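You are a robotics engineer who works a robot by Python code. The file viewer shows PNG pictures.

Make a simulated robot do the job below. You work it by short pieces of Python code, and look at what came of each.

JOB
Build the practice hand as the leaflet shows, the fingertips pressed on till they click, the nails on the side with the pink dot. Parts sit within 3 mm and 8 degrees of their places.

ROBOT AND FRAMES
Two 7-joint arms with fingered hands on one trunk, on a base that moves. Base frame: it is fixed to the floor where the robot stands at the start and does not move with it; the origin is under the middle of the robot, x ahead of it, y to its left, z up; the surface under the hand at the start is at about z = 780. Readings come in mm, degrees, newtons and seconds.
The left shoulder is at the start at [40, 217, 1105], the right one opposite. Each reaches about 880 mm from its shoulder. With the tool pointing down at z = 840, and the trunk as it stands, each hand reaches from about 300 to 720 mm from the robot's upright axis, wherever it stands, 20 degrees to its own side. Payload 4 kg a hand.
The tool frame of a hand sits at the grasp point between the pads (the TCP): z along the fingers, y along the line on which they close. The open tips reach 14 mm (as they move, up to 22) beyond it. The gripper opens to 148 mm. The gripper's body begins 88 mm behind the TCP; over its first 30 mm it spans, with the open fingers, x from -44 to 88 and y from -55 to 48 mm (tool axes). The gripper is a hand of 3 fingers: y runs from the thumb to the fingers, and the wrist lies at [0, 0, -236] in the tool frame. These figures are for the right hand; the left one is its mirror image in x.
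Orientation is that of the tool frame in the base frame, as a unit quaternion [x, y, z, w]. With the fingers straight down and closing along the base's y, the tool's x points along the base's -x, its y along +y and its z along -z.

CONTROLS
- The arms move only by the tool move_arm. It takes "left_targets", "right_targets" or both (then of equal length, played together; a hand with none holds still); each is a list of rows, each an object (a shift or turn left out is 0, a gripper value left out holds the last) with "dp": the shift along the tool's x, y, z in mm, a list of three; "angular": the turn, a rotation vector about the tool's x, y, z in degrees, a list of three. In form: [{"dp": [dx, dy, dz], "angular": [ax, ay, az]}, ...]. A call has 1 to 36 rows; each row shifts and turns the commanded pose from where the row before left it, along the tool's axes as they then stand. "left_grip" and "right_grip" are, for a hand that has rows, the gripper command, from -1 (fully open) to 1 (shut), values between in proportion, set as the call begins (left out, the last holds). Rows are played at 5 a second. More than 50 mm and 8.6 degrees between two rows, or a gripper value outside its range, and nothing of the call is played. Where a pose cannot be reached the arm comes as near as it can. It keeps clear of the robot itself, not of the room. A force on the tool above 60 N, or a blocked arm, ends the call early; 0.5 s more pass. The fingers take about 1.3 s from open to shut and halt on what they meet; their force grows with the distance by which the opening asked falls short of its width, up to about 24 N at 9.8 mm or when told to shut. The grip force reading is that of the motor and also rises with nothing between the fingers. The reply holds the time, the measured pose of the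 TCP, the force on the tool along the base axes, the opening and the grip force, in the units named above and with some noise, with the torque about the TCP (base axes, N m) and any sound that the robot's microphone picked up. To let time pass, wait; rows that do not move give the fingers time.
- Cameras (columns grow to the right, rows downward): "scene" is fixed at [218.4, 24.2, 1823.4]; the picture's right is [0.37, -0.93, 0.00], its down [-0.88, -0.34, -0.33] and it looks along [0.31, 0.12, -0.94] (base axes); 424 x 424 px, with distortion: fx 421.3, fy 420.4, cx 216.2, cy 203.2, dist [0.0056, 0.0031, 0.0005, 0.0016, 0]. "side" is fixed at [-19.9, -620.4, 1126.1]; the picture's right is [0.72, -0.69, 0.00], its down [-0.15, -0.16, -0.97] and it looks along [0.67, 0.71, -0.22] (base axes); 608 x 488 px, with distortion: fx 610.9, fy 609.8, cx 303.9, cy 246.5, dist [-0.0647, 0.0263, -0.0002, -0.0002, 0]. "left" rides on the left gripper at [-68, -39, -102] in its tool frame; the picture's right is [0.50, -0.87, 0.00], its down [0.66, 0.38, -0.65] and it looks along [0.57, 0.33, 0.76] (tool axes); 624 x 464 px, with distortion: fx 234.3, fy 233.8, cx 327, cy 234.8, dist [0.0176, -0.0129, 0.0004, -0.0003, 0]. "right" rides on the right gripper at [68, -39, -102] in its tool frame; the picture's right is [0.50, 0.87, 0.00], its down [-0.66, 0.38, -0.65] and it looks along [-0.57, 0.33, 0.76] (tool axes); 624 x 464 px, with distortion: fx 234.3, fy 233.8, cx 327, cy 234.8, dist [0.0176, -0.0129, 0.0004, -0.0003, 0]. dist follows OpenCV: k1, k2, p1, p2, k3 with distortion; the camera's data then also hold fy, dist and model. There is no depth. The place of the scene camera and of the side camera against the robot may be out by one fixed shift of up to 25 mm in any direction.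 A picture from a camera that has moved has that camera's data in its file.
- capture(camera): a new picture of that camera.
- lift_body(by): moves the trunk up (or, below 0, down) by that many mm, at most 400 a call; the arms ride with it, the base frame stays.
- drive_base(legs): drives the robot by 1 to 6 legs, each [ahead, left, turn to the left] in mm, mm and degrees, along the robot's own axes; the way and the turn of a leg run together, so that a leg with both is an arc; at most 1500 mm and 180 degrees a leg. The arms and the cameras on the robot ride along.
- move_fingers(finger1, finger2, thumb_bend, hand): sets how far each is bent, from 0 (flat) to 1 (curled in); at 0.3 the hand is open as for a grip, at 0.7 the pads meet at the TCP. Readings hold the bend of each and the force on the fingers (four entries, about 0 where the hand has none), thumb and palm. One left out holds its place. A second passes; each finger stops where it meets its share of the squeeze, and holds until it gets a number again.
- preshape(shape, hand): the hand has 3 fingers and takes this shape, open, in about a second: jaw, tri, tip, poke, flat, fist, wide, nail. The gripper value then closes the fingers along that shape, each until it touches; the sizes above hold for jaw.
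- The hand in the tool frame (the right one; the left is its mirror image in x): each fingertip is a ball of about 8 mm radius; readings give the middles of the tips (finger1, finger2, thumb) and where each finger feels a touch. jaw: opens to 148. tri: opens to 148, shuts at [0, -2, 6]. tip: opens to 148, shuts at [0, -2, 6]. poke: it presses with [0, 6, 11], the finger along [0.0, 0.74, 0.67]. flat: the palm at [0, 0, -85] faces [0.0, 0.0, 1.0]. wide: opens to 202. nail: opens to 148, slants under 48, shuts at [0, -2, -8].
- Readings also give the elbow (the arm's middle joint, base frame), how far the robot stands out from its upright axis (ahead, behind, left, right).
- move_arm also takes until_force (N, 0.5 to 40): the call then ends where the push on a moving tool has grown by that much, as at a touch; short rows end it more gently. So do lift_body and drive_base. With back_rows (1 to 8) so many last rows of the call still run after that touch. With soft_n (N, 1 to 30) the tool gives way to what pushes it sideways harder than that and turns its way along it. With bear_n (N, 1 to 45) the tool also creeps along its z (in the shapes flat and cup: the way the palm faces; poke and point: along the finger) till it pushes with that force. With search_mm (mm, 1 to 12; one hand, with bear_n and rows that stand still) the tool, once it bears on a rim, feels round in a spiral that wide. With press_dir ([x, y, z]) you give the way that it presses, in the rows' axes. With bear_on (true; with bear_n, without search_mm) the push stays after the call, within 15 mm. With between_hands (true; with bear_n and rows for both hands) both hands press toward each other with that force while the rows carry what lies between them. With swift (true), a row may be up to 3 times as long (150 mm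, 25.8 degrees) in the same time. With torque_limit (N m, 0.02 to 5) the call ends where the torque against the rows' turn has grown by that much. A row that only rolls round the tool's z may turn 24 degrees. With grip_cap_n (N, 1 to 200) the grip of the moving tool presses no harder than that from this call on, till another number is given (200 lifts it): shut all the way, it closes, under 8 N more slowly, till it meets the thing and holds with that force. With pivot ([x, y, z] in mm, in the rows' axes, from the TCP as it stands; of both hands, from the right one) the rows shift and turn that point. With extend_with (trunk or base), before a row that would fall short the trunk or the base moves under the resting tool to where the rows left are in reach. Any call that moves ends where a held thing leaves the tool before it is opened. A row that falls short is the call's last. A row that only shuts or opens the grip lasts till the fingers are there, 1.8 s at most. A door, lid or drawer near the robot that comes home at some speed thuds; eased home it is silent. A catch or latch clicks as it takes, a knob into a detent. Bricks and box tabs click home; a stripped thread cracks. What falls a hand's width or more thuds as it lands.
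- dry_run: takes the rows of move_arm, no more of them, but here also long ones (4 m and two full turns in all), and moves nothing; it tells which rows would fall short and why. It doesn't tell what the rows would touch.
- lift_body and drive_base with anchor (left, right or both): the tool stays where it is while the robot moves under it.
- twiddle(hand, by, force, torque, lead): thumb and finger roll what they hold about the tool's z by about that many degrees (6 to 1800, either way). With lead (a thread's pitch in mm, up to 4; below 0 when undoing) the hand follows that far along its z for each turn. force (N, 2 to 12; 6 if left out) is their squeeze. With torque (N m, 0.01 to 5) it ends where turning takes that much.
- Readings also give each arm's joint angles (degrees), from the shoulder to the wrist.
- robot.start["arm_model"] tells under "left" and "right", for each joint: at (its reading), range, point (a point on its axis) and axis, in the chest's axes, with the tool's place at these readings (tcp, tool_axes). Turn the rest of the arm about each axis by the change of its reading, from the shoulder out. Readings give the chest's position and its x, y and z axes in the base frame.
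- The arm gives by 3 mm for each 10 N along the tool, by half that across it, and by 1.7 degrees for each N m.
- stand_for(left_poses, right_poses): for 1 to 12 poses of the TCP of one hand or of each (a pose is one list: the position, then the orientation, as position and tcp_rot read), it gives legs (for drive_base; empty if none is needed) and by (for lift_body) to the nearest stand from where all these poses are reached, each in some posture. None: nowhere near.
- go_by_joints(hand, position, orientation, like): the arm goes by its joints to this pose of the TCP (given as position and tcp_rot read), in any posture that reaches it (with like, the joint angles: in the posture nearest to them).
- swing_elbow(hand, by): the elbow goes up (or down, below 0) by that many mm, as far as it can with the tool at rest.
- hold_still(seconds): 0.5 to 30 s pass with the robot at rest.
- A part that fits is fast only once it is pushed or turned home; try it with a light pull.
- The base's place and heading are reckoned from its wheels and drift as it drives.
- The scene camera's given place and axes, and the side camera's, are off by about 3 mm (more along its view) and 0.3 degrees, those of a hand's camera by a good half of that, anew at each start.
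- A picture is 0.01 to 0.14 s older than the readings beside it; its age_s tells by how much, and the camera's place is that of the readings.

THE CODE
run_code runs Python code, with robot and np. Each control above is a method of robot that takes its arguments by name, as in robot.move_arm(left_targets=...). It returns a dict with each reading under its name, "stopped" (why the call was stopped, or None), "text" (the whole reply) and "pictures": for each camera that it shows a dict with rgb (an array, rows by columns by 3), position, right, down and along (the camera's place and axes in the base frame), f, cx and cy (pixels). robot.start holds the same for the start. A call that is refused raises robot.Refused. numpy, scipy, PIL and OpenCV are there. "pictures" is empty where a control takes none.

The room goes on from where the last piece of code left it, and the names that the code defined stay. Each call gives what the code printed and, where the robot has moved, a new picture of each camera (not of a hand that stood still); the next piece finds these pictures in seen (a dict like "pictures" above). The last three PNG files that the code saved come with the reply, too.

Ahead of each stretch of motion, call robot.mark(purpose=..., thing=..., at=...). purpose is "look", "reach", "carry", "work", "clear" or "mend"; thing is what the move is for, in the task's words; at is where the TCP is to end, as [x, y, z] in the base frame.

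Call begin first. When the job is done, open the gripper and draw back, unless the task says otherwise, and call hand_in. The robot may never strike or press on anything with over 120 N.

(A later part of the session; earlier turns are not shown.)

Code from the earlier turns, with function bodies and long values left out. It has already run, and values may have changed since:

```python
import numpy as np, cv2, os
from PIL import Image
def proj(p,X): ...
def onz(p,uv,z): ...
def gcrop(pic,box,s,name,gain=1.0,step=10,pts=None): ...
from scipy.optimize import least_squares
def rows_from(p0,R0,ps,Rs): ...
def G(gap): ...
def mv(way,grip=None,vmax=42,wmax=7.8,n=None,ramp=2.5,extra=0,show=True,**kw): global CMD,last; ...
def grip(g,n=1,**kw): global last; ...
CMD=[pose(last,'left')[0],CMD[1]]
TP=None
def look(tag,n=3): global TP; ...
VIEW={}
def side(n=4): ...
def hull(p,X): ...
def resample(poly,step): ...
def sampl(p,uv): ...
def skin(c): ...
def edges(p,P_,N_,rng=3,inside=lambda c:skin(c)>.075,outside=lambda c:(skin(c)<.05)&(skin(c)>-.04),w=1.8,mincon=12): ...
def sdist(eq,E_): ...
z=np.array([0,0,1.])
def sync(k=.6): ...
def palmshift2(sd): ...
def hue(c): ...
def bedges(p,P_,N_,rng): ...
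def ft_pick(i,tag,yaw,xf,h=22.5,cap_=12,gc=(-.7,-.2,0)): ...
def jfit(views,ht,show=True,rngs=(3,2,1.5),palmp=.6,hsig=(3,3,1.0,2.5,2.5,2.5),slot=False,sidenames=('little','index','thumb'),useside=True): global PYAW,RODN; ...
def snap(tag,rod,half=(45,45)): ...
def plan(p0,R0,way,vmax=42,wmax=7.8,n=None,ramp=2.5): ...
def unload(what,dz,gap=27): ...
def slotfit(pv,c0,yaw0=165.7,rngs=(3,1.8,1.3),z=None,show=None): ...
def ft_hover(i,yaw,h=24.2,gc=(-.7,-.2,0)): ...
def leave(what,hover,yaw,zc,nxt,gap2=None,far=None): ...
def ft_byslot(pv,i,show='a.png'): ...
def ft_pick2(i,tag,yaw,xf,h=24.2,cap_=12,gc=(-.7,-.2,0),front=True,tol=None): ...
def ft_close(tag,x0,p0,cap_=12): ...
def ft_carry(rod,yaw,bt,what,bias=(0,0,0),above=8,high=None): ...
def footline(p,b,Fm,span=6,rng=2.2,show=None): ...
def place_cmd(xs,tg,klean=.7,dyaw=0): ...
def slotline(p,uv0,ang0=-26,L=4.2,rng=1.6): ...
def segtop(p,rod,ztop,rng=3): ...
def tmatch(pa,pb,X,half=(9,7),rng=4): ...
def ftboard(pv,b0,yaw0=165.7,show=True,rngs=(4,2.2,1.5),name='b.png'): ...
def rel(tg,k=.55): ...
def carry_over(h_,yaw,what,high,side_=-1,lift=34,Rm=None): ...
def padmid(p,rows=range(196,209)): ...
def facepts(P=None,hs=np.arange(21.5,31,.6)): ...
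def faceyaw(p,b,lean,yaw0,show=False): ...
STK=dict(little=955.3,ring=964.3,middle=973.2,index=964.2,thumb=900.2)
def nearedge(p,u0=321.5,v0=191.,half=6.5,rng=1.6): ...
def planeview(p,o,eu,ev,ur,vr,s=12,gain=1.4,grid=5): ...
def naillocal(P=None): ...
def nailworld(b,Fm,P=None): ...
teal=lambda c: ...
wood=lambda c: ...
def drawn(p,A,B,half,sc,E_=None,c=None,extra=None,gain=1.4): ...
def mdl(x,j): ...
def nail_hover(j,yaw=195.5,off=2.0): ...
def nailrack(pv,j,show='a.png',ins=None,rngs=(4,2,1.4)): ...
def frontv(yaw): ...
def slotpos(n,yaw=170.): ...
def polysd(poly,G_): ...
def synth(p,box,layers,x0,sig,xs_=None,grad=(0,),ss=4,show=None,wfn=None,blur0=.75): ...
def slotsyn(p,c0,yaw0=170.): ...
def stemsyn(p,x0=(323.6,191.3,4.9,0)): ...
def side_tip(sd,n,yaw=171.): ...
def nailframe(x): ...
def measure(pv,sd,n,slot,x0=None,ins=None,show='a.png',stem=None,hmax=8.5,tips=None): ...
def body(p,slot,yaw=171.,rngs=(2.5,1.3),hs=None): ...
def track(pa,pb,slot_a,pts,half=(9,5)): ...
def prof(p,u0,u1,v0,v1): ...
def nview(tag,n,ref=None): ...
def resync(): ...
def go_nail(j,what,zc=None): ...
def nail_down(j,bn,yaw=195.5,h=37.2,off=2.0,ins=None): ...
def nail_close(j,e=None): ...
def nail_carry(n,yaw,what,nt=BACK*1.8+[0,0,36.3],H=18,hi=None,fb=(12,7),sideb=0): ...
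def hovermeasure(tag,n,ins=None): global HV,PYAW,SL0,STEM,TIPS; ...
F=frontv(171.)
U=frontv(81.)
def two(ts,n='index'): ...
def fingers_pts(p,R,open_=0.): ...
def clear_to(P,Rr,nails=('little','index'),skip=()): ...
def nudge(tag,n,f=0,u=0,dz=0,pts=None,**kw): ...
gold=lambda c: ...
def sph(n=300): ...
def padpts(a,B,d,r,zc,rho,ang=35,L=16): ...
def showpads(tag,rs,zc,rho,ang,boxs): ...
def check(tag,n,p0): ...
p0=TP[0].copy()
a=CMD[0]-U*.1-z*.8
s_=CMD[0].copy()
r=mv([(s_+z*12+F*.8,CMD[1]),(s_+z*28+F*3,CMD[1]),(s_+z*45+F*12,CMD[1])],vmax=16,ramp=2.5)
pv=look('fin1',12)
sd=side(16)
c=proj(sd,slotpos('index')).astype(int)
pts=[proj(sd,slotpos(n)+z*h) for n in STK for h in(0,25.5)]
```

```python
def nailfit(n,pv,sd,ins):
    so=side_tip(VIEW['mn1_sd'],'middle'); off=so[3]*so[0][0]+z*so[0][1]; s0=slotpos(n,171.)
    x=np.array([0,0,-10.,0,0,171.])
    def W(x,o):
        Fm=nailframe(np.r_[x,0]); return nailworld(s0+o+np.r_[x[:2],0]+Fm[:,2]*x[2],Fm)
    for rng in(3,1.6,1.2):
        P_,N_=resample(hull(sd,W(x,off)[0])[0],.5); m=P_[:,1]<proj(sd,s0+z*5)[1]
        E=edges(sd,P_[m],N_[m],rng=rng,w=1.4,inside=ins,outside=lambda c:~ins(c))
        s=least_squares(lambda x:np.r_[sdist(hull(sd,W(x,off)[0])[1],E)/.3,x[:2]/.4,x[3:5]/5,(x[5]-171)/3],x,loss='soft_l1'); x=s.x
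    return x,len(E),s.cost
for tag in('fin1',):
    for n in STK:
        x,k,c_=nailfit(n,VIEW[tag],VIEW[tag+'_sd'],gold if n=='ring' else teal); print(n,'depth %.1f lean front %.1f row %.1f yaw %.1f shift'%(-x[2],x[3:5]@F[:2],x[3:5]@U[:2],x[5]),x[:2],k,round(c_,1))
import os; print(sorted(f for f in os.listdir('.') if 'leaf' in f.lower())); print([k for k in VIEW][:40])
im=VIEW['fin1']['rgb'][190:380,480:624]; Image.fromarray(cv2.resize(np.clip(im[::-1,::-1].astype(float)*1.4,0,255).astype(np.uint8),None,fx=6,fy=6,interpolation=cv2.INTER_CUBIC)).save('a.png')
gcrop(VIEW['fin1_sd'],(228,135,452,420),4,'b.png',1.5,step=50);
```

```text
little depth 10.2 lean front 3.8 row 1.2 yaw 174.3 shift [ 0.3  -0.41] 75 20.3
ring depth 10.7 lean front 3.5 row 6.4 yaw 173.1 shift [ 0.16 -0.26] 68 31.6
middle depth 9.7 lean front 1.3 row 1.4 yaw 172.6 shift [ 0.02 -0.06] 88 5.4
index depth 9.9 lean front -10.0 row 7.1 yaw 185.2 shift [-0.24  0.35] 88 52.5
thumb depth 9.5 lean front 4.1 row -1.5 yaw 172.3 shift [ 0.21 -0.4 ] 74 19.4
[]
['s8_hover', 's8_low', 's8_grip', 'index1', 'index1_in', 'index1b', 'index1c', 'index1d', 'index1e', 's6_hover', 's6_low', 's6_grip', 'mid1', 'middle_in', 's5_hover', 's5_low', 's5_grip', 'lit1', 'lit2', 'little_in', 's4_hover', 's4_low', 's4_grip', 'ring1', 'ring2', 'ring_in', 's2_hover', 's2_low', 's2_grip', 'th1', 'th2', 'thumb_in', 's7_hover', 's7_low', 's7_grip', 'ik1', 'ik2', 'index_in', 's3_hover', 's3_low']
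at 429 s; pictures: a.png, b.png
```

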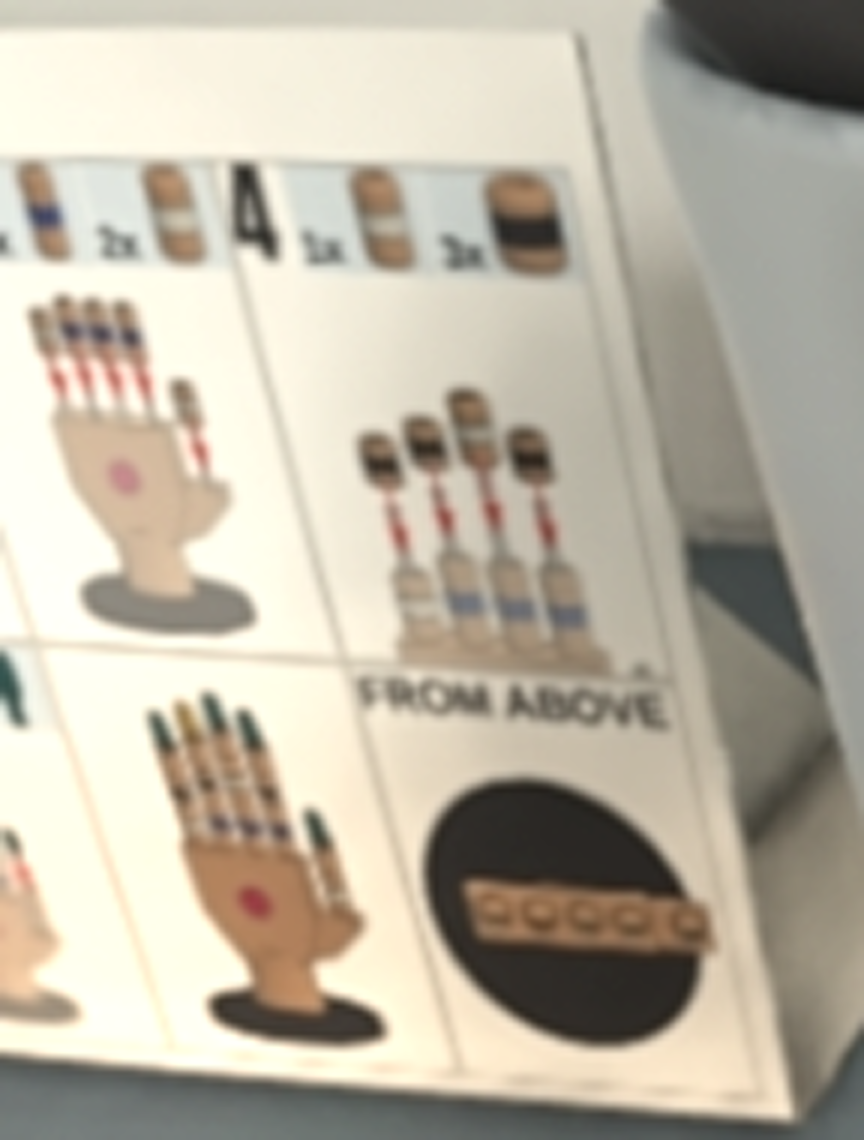

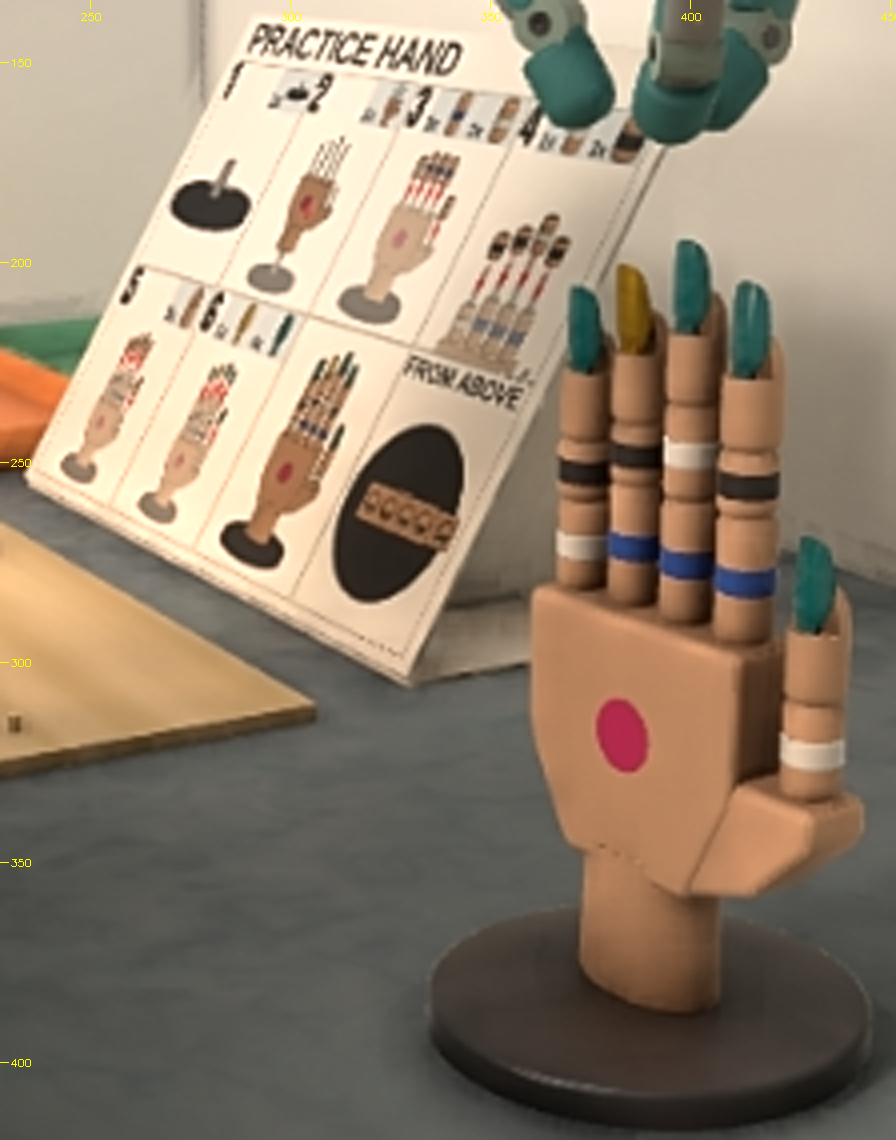

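```python
def nailtop_u(sd,n):
    c=proj(sd,slotpos(n,171.)+z*20); v=int(round(c[1])); a_=sd['rgb'].astype(float)[v-1:v+2,int(c[0])-7:int(c[0])+9]
    w=(np.clip((.30-a_[...,2]/(a_.sum(-1)+1))/.2,0,1) if n=='ring' else np.clip(-(skin(a_)-.02)/.15,0,1)); w=np.where(w>.35,w,0).mean(0)
    return round(float((w*np.arange(int(c[0])-7,int(c[0])+9)).sum()/max(w.sum(),1e-6)),2)
for t in('tn1','tn5','rn1','rn3','rn7','rn11','rn12','mn1','mn2','mn5','mn6','fin1'): print(t,[nailtop_u(VIEW[t+'_sd'],n) for n in('little','ring','middle','index','thumb')])
def nailfit2(n,pv,sd,ins,show=None):
    so=side_tip(VIEW['mn1_sd'],'middle'); off=so[3]*so[0][0]+z*so[0][1]; s0=slotpos(n,171.)
    # hand-camera offset from the finger itself
    s_,d_=tmatch(VIEW['mn1'],pv,SL0+np.array([-4.15,.66,-33.5]),half=(9,5)); X=SL0+np.array([-4.15,.66,-33.5]); o2=onz(pv,proj(pv,X)+d_,X[2])-X+(SL0-slotpos('middle',171.))
    x=np.array([0,0,-10.,0,0,171.,0,0,0.])
    def W(x,o):
        Fm=nailframe(x); return nailworld(s0+o+np.r_[x[:2],0]+Fm[:,2]*x[2],Fm)
    for rng in(2.6,1.6,1.2):
        P_,N_=resample(hull(sd,W(x,off)[0])[0],.5); m=P_[:,1]<proj(sd,s0+z*5)[1]
        E=edges(sd,P_[m],N_[m],rng=rng,w=1.4,inside=ins if n=='ring' else (lambda c:skin(c)<-.0),outside=lambda c:~ins(c)&(skin(c)>.015))
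        A,B=W(x,o2+np.r_[x[6:8],0]); P_,N_=resample(hull(pv,A)[0],.5); m=sdist(hull(pv,B)[1],P_)>1.
        E2=edges(pv,P_[m],N_[m],rng=rng,w=1.5,inside=ins if n=='ring' else (lambda c:skin(c)<-.08),outside=lambda c:~gold(c)&(skin(c)>-.05))
        s=least_squares(lambda x:np.r_[(sdist(hull(sd,W(x,off)[0])[1],E)-x[8])/.3,(sdist(hull(pv,W(x,o2+np.r_[x[6:8],0])[0])[1],E2)-x[8])/.35,x[:2]/.3,x[3:5]/5,(x[5]-171)/3,x[6:8]/.35,x[8]/.1],x,loss='soft_l1'); x=s.x
    print(n,'depth %.1f lean front %.1f row %.1f yaw %.1f'%(-x[2],x[3:5]@F[:2],x[3:5]@U[:2],x[5]),'shift',x[:2],x[6:8],'n',len(E),len(E2),'cost %.0f'%s.cost)
    return np.hstack([drawn(sd,*W(x,off),(14,20),8,E),drawn(pv,*W(x,o2+np.r_[x[6:8],0]),(14,20),8,E2)])
ims=[nailfit2(n,VIEW[t],VIEW[t+'_sd'],gold if n=='ring' else teal) for t,n in(('mn1','little'),('mn1','ring'),('mn1','index'),('mn1','thumb'),('fin1','little'),('fin1','ring'),('fin1','middle'),('fin1','index'),('fin1','thumb'))]
Image.fromarray(np.vstack([np.hstack(ims[i:i+3]) for i in(0,3,6)])).save('a.png')
```

```text
tn1 [375.09, 0.0, 0.0, 415.34, 425.43]
tn5 [375.54, 0.0, 397.18, 415.65, 429.23]
rn1 [375.48, 384.21, 0.0, 415.53, 430.88]
rn3 [375.23, 384.0, 395.81, 415.54, 430.88]
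rn7 [375.14, 0.0, 396.11, 415.47, 429.78]
rn11 [375.72, 0.0, 401.87, 415.19, 429.78]
rn12 [373.98, 0.0, 403.92, 415.47, 429.63]
mn1 [375.2, 386.46, 398.6, 415.74, 429.6]
mn2 [375.13, 386.45, 399.17, 415.63, 429.63]
mn5 [375.2, 386.57, 400.26, 415.72, 429.61]
mn6 [375.39, 386.46, 399.52, 415.61, 429.73]
fin1 [373.59, 385.4, 400.47, 415.45, 430.89]
little depth 9.4 lean front 2.7 row -3.0 yaw 173.2 shift [ 0.86 -0.86] [-0.06  0.14] n 67 73 cost 33
ring depth 9.2 lean front 4.5 row -1.9 yaw 172.4 shift [-0.2   0.12] [-0.58  0.23] n 66 30 cost 10
index depth 9.8 lean front -4.2 row 0.7 yaw 182.9 shift [-0.19  0.49] [ 1.19 -1.18] n 78 57 cost 60
thumb depth 9.2 lean front 9.5 row -1.3 yaw 171.8 shift [ 0.22 -0.27] [-0.11  0.2 ] n 24 46 cost 38
little depth 10.9 lean front -2.8 row 8.2 yaw 171.9 shift [ 0.13 -0.23] [ 0.37 -1.21] n 67 29 cost 33
ring depth 10.6 lean front 5.0 row 4.2 yaw 170.7 shift [ 0.12 -0.18] [0. 0.] n 69 0 cost 28
middle depth 9.1 lean front 3.8 row -0.6 yaw 178.3 shift [ 0.16 -0.24] [-0.08  0.08] n 70 68 cost 34
index depth 9.7 lean front -3.8 row -0.0 yaw 186.1 shift [-0.19  0.46] [ 0.89 -1.16] n 81 26 cost 72
thumb depth 9.2 lean front 4.3 row 0.1 yaw 172.5 shift [ 0.26 -0.99] [-0.14  0.16] n 38 60 cost 24
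at 429 s; pictures: a.png
```

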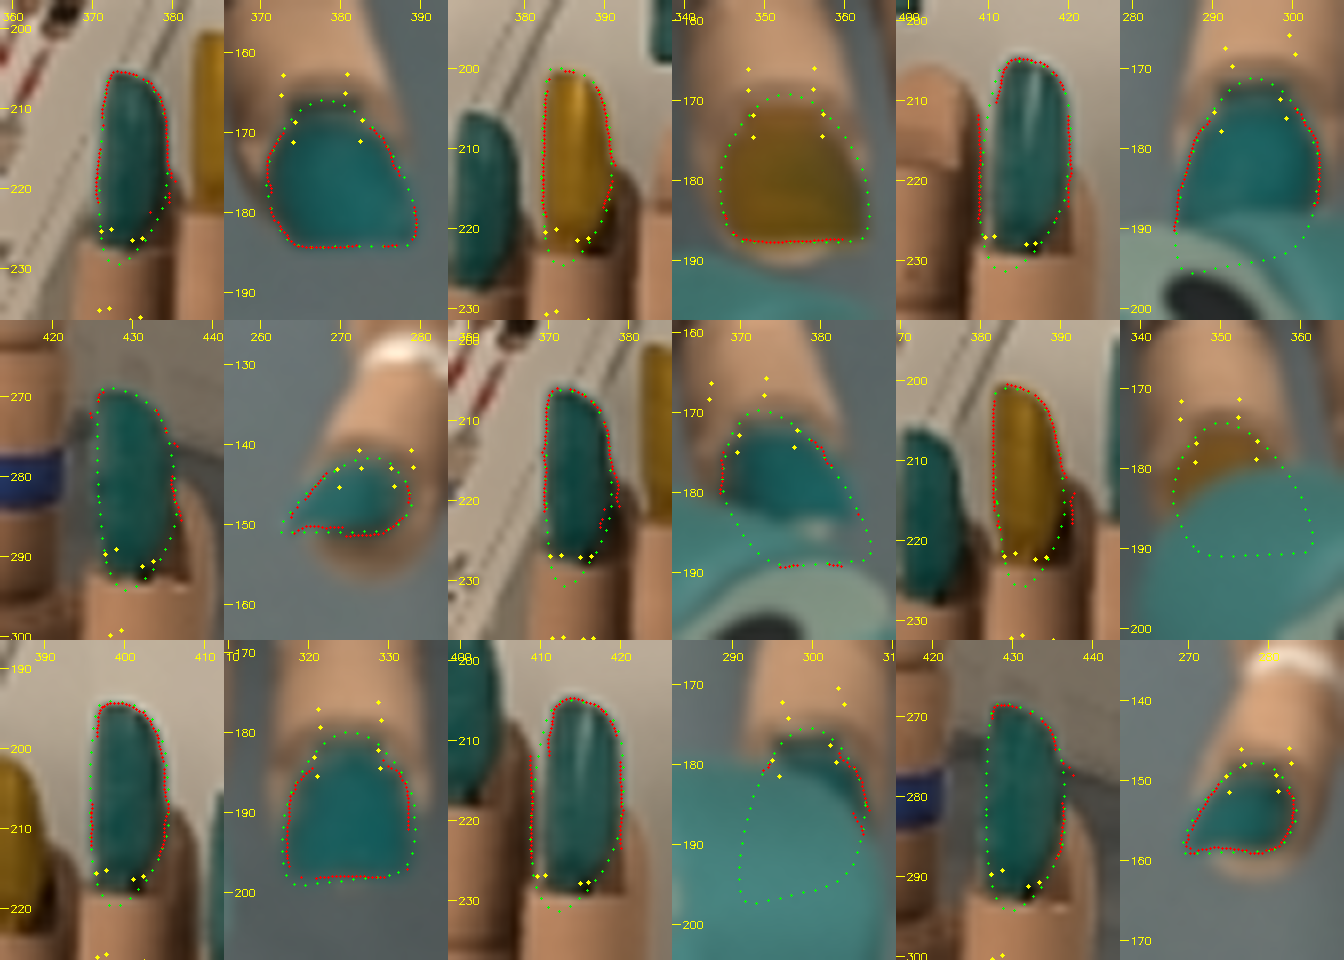

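```python
sync(1.0); s_=CMD[0].copy(); e_=s_+F*105+U*10+z*55
way=[(s_+F*25+z*26,CMD[1]),(e_,CMD[1])]
ps,Rs=plan(CMD[0],CMD[1],way,30,7.8,None,2.5); d_=robot.dry_run(left_targets=rows_from(CMD[0],CMD[1],ps,Rs)); print(d_['text'][:200])
assert 'every row is in reach' in d_['text']
robot.mark(purpose='clear',thing='the finished practice hand',at=e_.tolist())
r=mv(way,grip=-1.0,vmax=30,ramp=2.5)
pv=look('fin2',20); sd=side(16); VIEW['fin2_sd']=sd; print('palm',palmshift2(sd)[1])
c=proj(pv,slotpos('middle')).astype(int); print(c)
gcrop(pv,(c[0]-65,c[1]-55,c[0]+55,c[1]+30),10,'a.png',1.4,step=10)
gcrop(sd,(325,180,455,420),4,'b.png',1.5,step=50);
```

```text
every row is in reach
left fingertips at the last pose, as now bent (base frame): [[380.0, -199.0, 1115.0], [410.0, -187.0, 1115.0], [385.0, -167.0, 1115.0]]
t 430.6 stop None p [ 393.3 -185.6 1121.6] yaw -159.4 zax [0.008, -0.001, -1.0] F [-0.6, 0.0, -0.9] M [0.0, 0.0, 0.02] gap 147.3 gf 0.1
   > left joints allow a turn about the tool's z of: [350.0, -10.0]
   rows 7 err [ 2.74 -0.91  0.06] rot [-0.03 -0.47 -0.18]
   tool [ 392.76 -186.25 1121.08] yaw -159.37 cam-read [-1.08 -1.3  -1.04] vs cmd [ 2.2  -1.56 -0.46]
palm [-0.01 -0.13  0.09  0.77]
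[320 232]
at 431 s; pictures: scene, left, side, a.png, b.png
```

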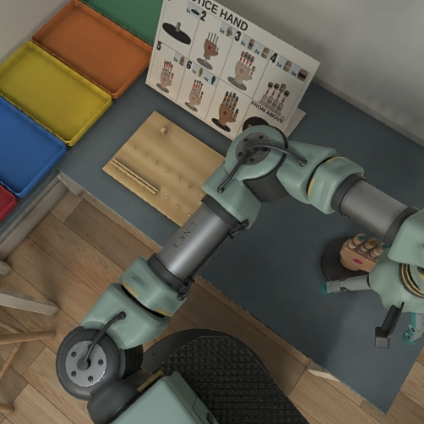

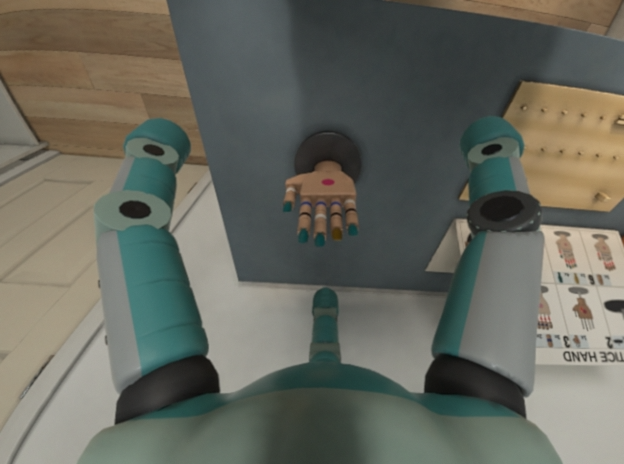

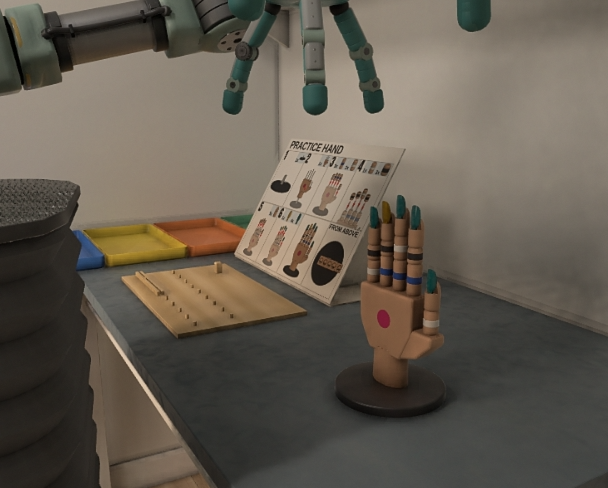

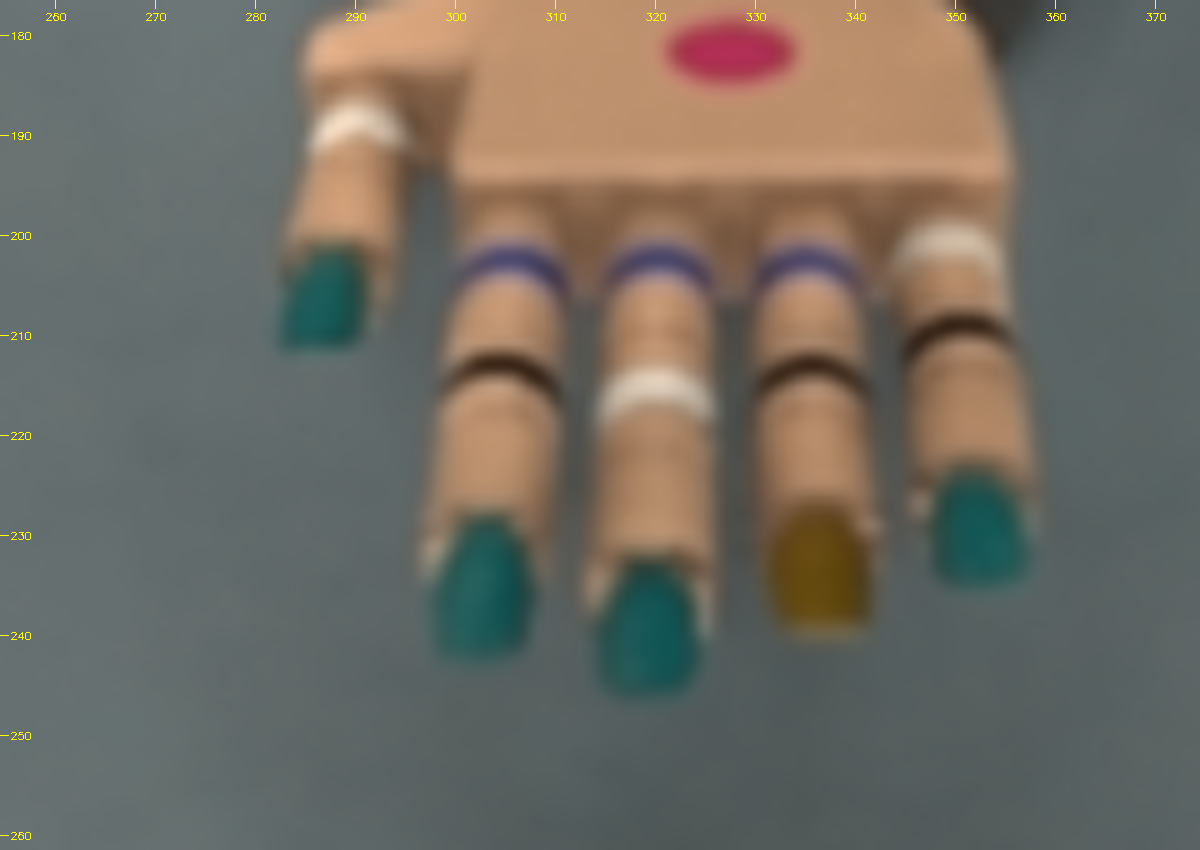

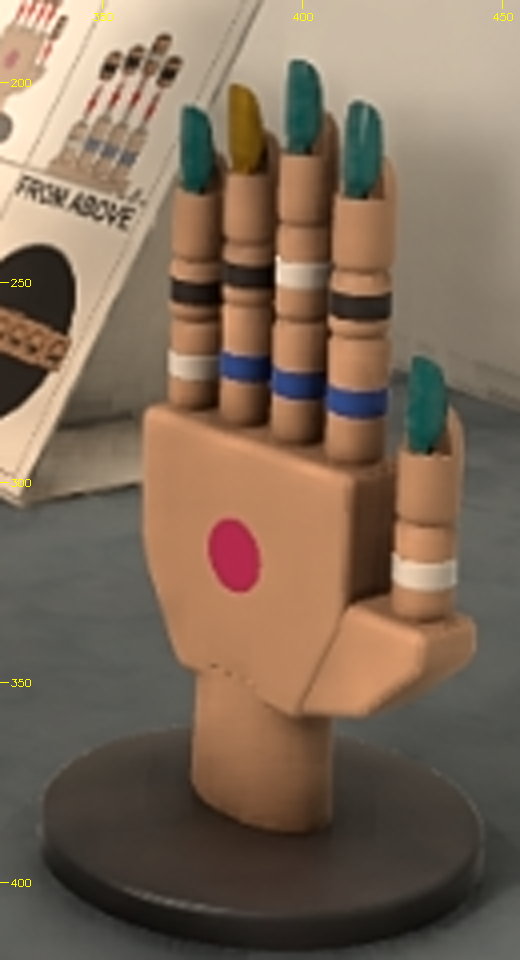

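```python
pv=VIEW['fin2']; sd=VIEW['fin2_sd']
so=side_tip(VIEW['mn1_sd'],'middle'); off=so[3]*so[0][0]+z*so[0][1]
def chroma_edges(p,P_,N_,fn,rng):
    t=np.arange(-rng,rng+.01,.1); C=fn(sampl(p,P_[:,None]+N_[:,None]*t[None,:,None])); out=[]
    for i in range(len(P_)):
        a,b=C[i,:4].mean(),C[i,-4:].mean()
        if a-b<8: continue
        s=np.clip((C[i]-b)/(a-b),0,1); out.append(P_[i]+N_[i]*(-rng+s.mean()*2*rng))
    return np.array(out).reshape(-1,2)
gr=lambda c:c[...,1]-c[...,0]; yb=lambda c:(c[...,0]+c[...,1])/2-c[...,2]*1.6
res={}; ims=[]
o2=np.zeros(3)
for it in range(2):
    D=[]
    for n in STK:
        s0=slotpos(n,171.); x=np.array([0,0,-10.,0,0,171.,0.]); fn=yb if n=='ring' else gr
        def W(x,o):
            Fm=nailframe(x); return nailworld(s0+o+np.r_[x[:2],0]+Fm[:,2]*x[2],Fm)
        for rng in(2.6,2.2,2.2):
            P_,N_=resample(hull(sd,W(x,off)[0])[0],.5); m=P_[:,1]<proj(sd,s0+z*4)[1]; E=chroma_edges(sd,P_[m],N_[m],fn,rng)
            A,B=W(x,o2); P_,N_=resample(hull(pv,A)[0],.4); m=sdist(hull(pv,B)[1],P_)>.7; E2=chroma_edges(pv,P_[m],N_[m],fn,rng)
            s=least_squares(lambda x:np.r_[(sdist(hull(sd,W(x,off)[0])[1],E)-x[6])/.3,(sdist(hull(pv,W(x,o2)[0])[1],E2)-x[6])/.3,x[:2]/(1.5 if it==0 else .3),x[3:5]/4,(x[5]-171)/3,x[6]/.2],x,loss='soft_l1'); x=s.x
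        D.append(x[:2])
        if it: 
            print(n,'depth %.1f lean front %.1f row %.1f yaw %.1f'%(-x[2],x[3:5]@F[:2],x[3:5]@U[:2],x[5]),'shift',x[:2],'n',len(E),len(E2),'cost %.0f'%s.cost)
            ims.append(np.vstack([drawn(sd,*W(x,off),(14,20),8,E),drawn(pv,*W(x,o2),(14,20),8,E2)]))
    if not it: o2=np.r_[np.mean(D,0),0]; print('common',o2)
Image.fromarray(np.hstack(ims)).save('a.png')
a0=robot.start['pictures']['scene']['rgb']; a1=seen['scene']['rgb']
Image.fromarray(cv2.resize(np.hstack([a0,a1]),None,fx=1.6,fy=1.6,interpolation=cv2.INTER_CUBIC)).save('b.png')
```

```text
common [-1.56 -1.7   0.  ]
little depth 9.2 lean front 2.2 row 2.6 yaw 182.7 shift [ 0.16 -0.9 ] n 88 81 cost 31
ring depth 10.1 lean front 5.1 row 2.9 yaw 170.5 shift [ 0.04 -0.06] n 86 79 cost 20
middle depth 9.0 lean front 0.2 row 1.6 yaw 179.4 shift [0.27 0.16] n 95 87 cost 43
index depth 8.9 lean front -2.4 row 1.7 yaw 181.2 shift [0.91 0.11] n 99 86 cost 36
thumb depth 9.5 lean front 0.1 row 1.1 yaw 177.0 shift [ 0.15 -0.17] n 94 66 cost 29
at 431 s; pictures: a.png, b.png
```

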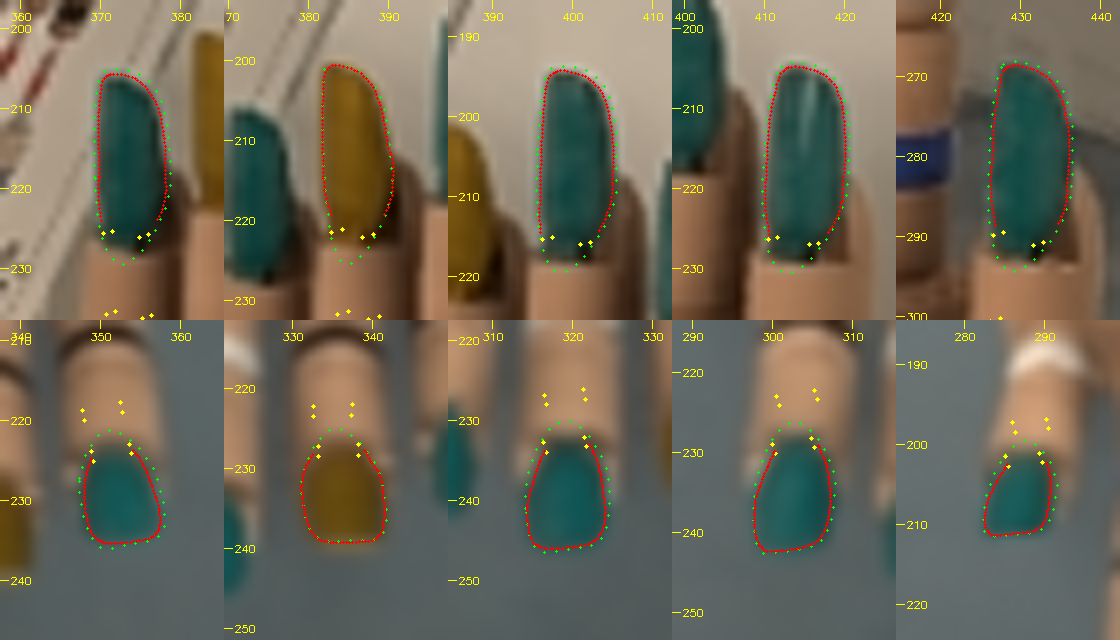

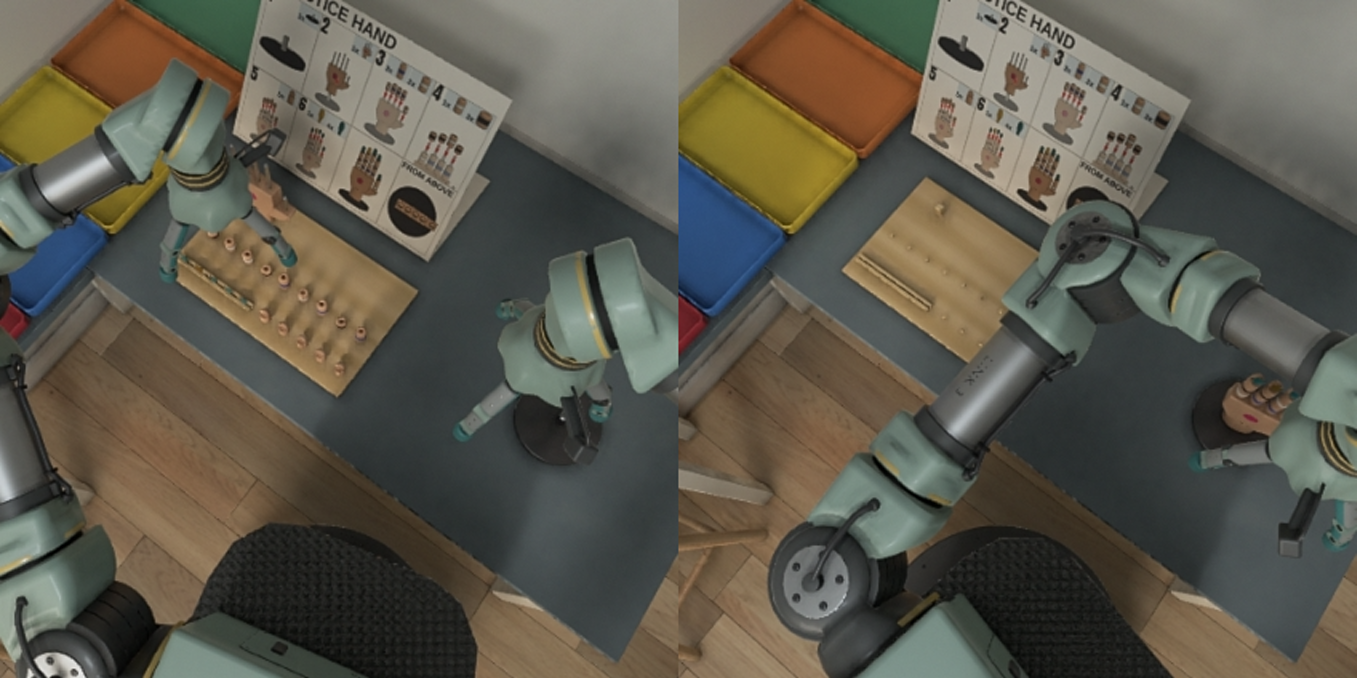

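```python
def topyaw(p,n,ch):
    s0=slotpos(n,171.)+z*26; c=proj(p,s0); a_=p['rgb'].astype(float)
    # centre on the nail, then find its top edge column by column
    fn=yb if n=='ring' else gr; sc=np.linalg.norm(proj(p,s0+U)-c)
    v0=int(round(c[1]-3*sc)); us=np.arange(int(c[0]-8*sc),int(c[0]+8*sc)+1); w=fn(a_[v0,us]); w=np.clip(w-(w.max()+np.percentile(w,15))/2,0,None); uc=(w>0)@us/(w>0).sum()
    pts=[]
    for u in np.linspace(uc-3.6*sc,uc+3.6*sc,9):
        t=np.arange(c[1]-4,c[1]+5,.1); C=sampl(p,np.c_[np.full_like(t,u),t][None])[0]; g=C@np.array(ch,float); g=np.abs(g[10:]-g[:-10]); j=g.argmax(); m=(g>.6*g[j])&(abs(np.arange(len(g))-j)<15)
        pts.append(onz(p,np.array([u,(t[5:-5][m]*g[m]).sum()/g[m].sum()]),s0[2]))
    pts=np.array(pts); k=np.polyfit(pts@U,pts@F,1)[0]; return round(171+np.degrees(np.arctan(k)),1)
print('fin2',[(n,topyaw(VIEW['fin2'],n,(1,0,0) if n!='ring' else (0,0,1))) for n in STK])
print('fin2 grey',[(n,topyaw(VIEW['fin2'],n,(.3,.59,.11))) for n in STK])
for t,n in(('in7','index'),('tn5','thumb'),('rn12','ring'),('fin1','middle'),('mn1','little'),('mn1','ring'),('in4','little')): print(t,n,topyaw(VIEW[t],n,(1,0,0) if n!='ring' else (0,0,1)))
```

```text
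fin2 [('little', np.float64(176.1)), ('ring', np.float64(170.0)), ('middle', np.float64(180.7)), ('index', np.float64(176.9)), ('thumb', np.float64(173.4))]
fin2 grey [('little', np.float64(178.2)), ('ring', np.float64(169.7)), ('middle', np.float64(183.1)), ('index', np.float64(175.4)), ('thumb', np.float64(173.4))]
in7 index 173.0
tn5 thumb 170.0
rn12 ring 169.7
fin1 middle 171.4
mn1 little 173.1
mn1 ring 171.6
in4 little 168.8
at 431 s; pictures: none, as the robot has not moved
```

```python
A_=VIEW['fin1_sd']['rgb'].astype(float); B_=VIEW['fin2_sd']['rgb'].astype(float)
def lr(sd,n,h):
    c=proj(sd,slotpos(n,171.)+z*h); t=np.arange(-7,9,.1); C=sampl(sd,np.c_[c[0]+t,np.full_like(t,c[1])][None])[0]; g=C@[1,0,0] if n!='ring' else C@[0,0,1]
    mid=g[60:100].min(); inside=np.median(g[55:105]); l=g[:70].max(); r_=g[100:].max()
    i0=80-np.argmax(g[80::-1]>(inside+l)/2); i1=80+np.argmax(g[80:]>(inside+r_)/2); return round(c[0]+t[i0],1),round(c[0]+t[i1],1)
for n in STK: print(n,[[lr(VIEW[t],n,h) for h in(17,22)] for t in('fin1_sd','fin2_sd')])
box=(366,190,424,232)
im=np.vstack([gcrop(VIEW[t],box,12,'tmp.jpg',1.6,step=5) for t in('fin1_sd','fin2_sd')])
im2=np.vstack([cv2.resize(np.clip(VIEW['fin1']['rgb'][176:204,311:339].astype(float)*1.6,0,255).astype(np.uint8),(504,504),interpolation=cv2.INTER_NEAREST),cv2.resize(np.clip(VIEW['fin2']['rgb'][229:250,309:330].astype(float)*1.6,0,255).astype(np.uint8),(504,504),interpolation=cv2.INTER_NEAREST)])
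Image.fromarray(np.hstack([im,im2])).save('a.png')
print(np.round(VIEW['fin2']['rgb'][242:250,312:327,0].astype(float)).astype(int))
```

```text
little [[(np.float64(369.6), np.float64(377.6)), (np.float64(369.9), np.float64(376.7))], [(np.float64(369.7), np.float64(377.6)), (np.float64(369.9), np.float64(376.7))]]
ring [[(np.float64(381.6), np.float64(389.8)), (np.float64(381.5), np.float64(388.7))], [(np.float64(381.6), np.float64(389.7)), (np.float64(381.6), np.float64(388.6))]]
middle [[(np.float64(396.4), np.float64(405.1)), (np.float64(396.6), np.float64(404.2))], [(np.float64(396.4), np.float64(405.1)), (np.float64(396.6), np.float64(404.2))]]
index [[(np.float64(410.8), np.float64(420.1)), (np.float64(411.1), np.float64(419.6))], [(np.float64(410.8), np.float64(420.1)), (np.float64(411.1), np.float64(419.7))]]
thumb [[(np.float64(426.9), np.float64(437.1)), (np.float64(427.6), np.float64(435.0))], [(np.float64(426.9), np.float64(437.1)), (np.float64(427.6), np.float64(435.0))]]
[[61 58 48 34 27 25 22 18 14 12 14 19 32 50 58]
 [61 58 48 35 29 27 24 20 15 14 15 21 34 51 58]
 [62 59 50 38 31 29 27 22 18 16 18 26 41 54 58]
 [62 60 54 44 37 33 31 27 25 24 28 36 49 56 59]
 [62 61 58 53 46 42 40 39 39 40 42 48 55 58 59]
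 [62 62 61 59 57 54 53 52 52 52 54 56 58 58 58]
 [63 63 62 62 61 60 59 59 58 58 58 58 58 58 58]
 [63 63 63 62 62 61 61 60 60 60 59 59 59 58 58]]
at 431 s; pictures: a.png
```

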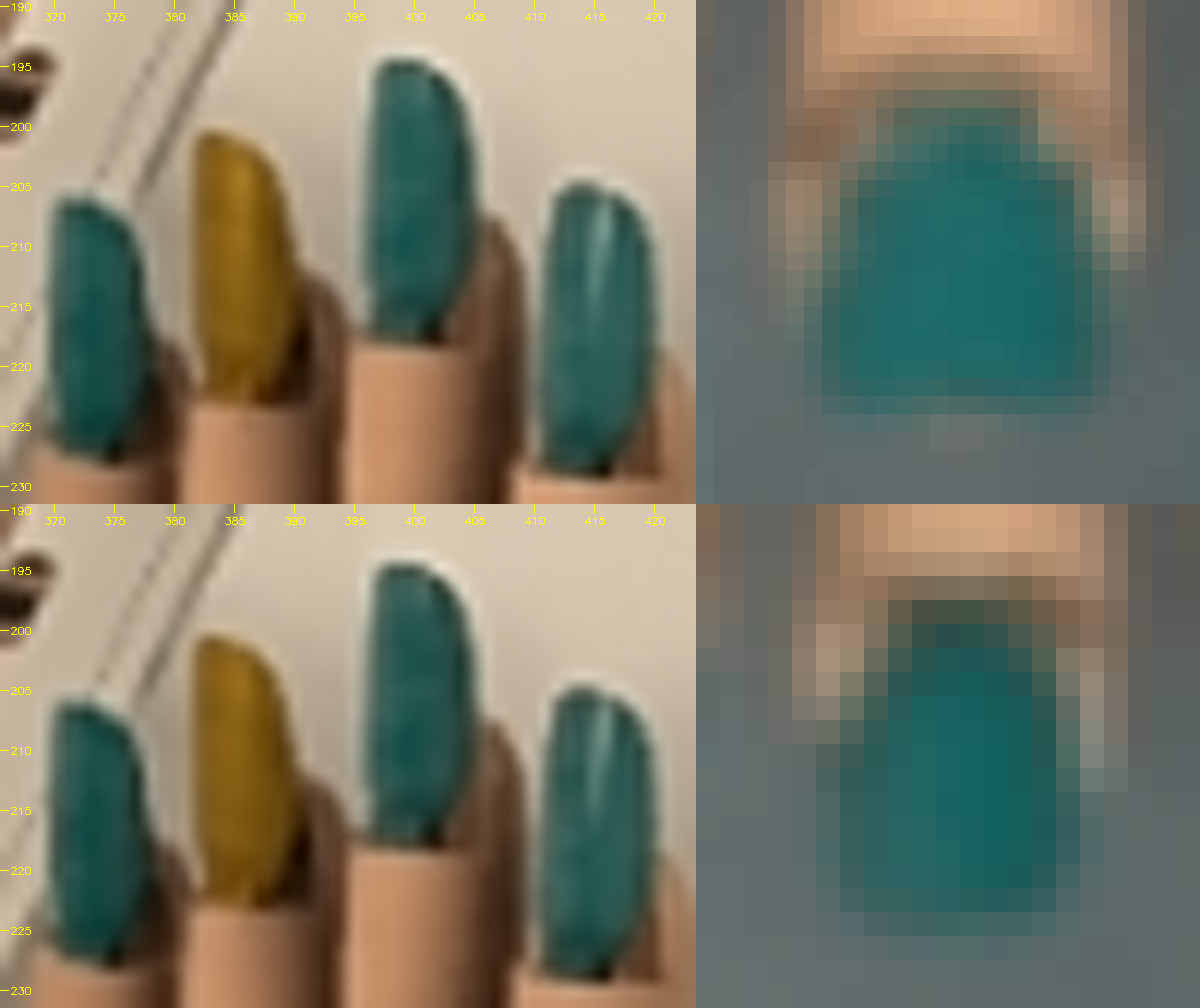

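Request:
hand_in()

```text
Handed in.
```

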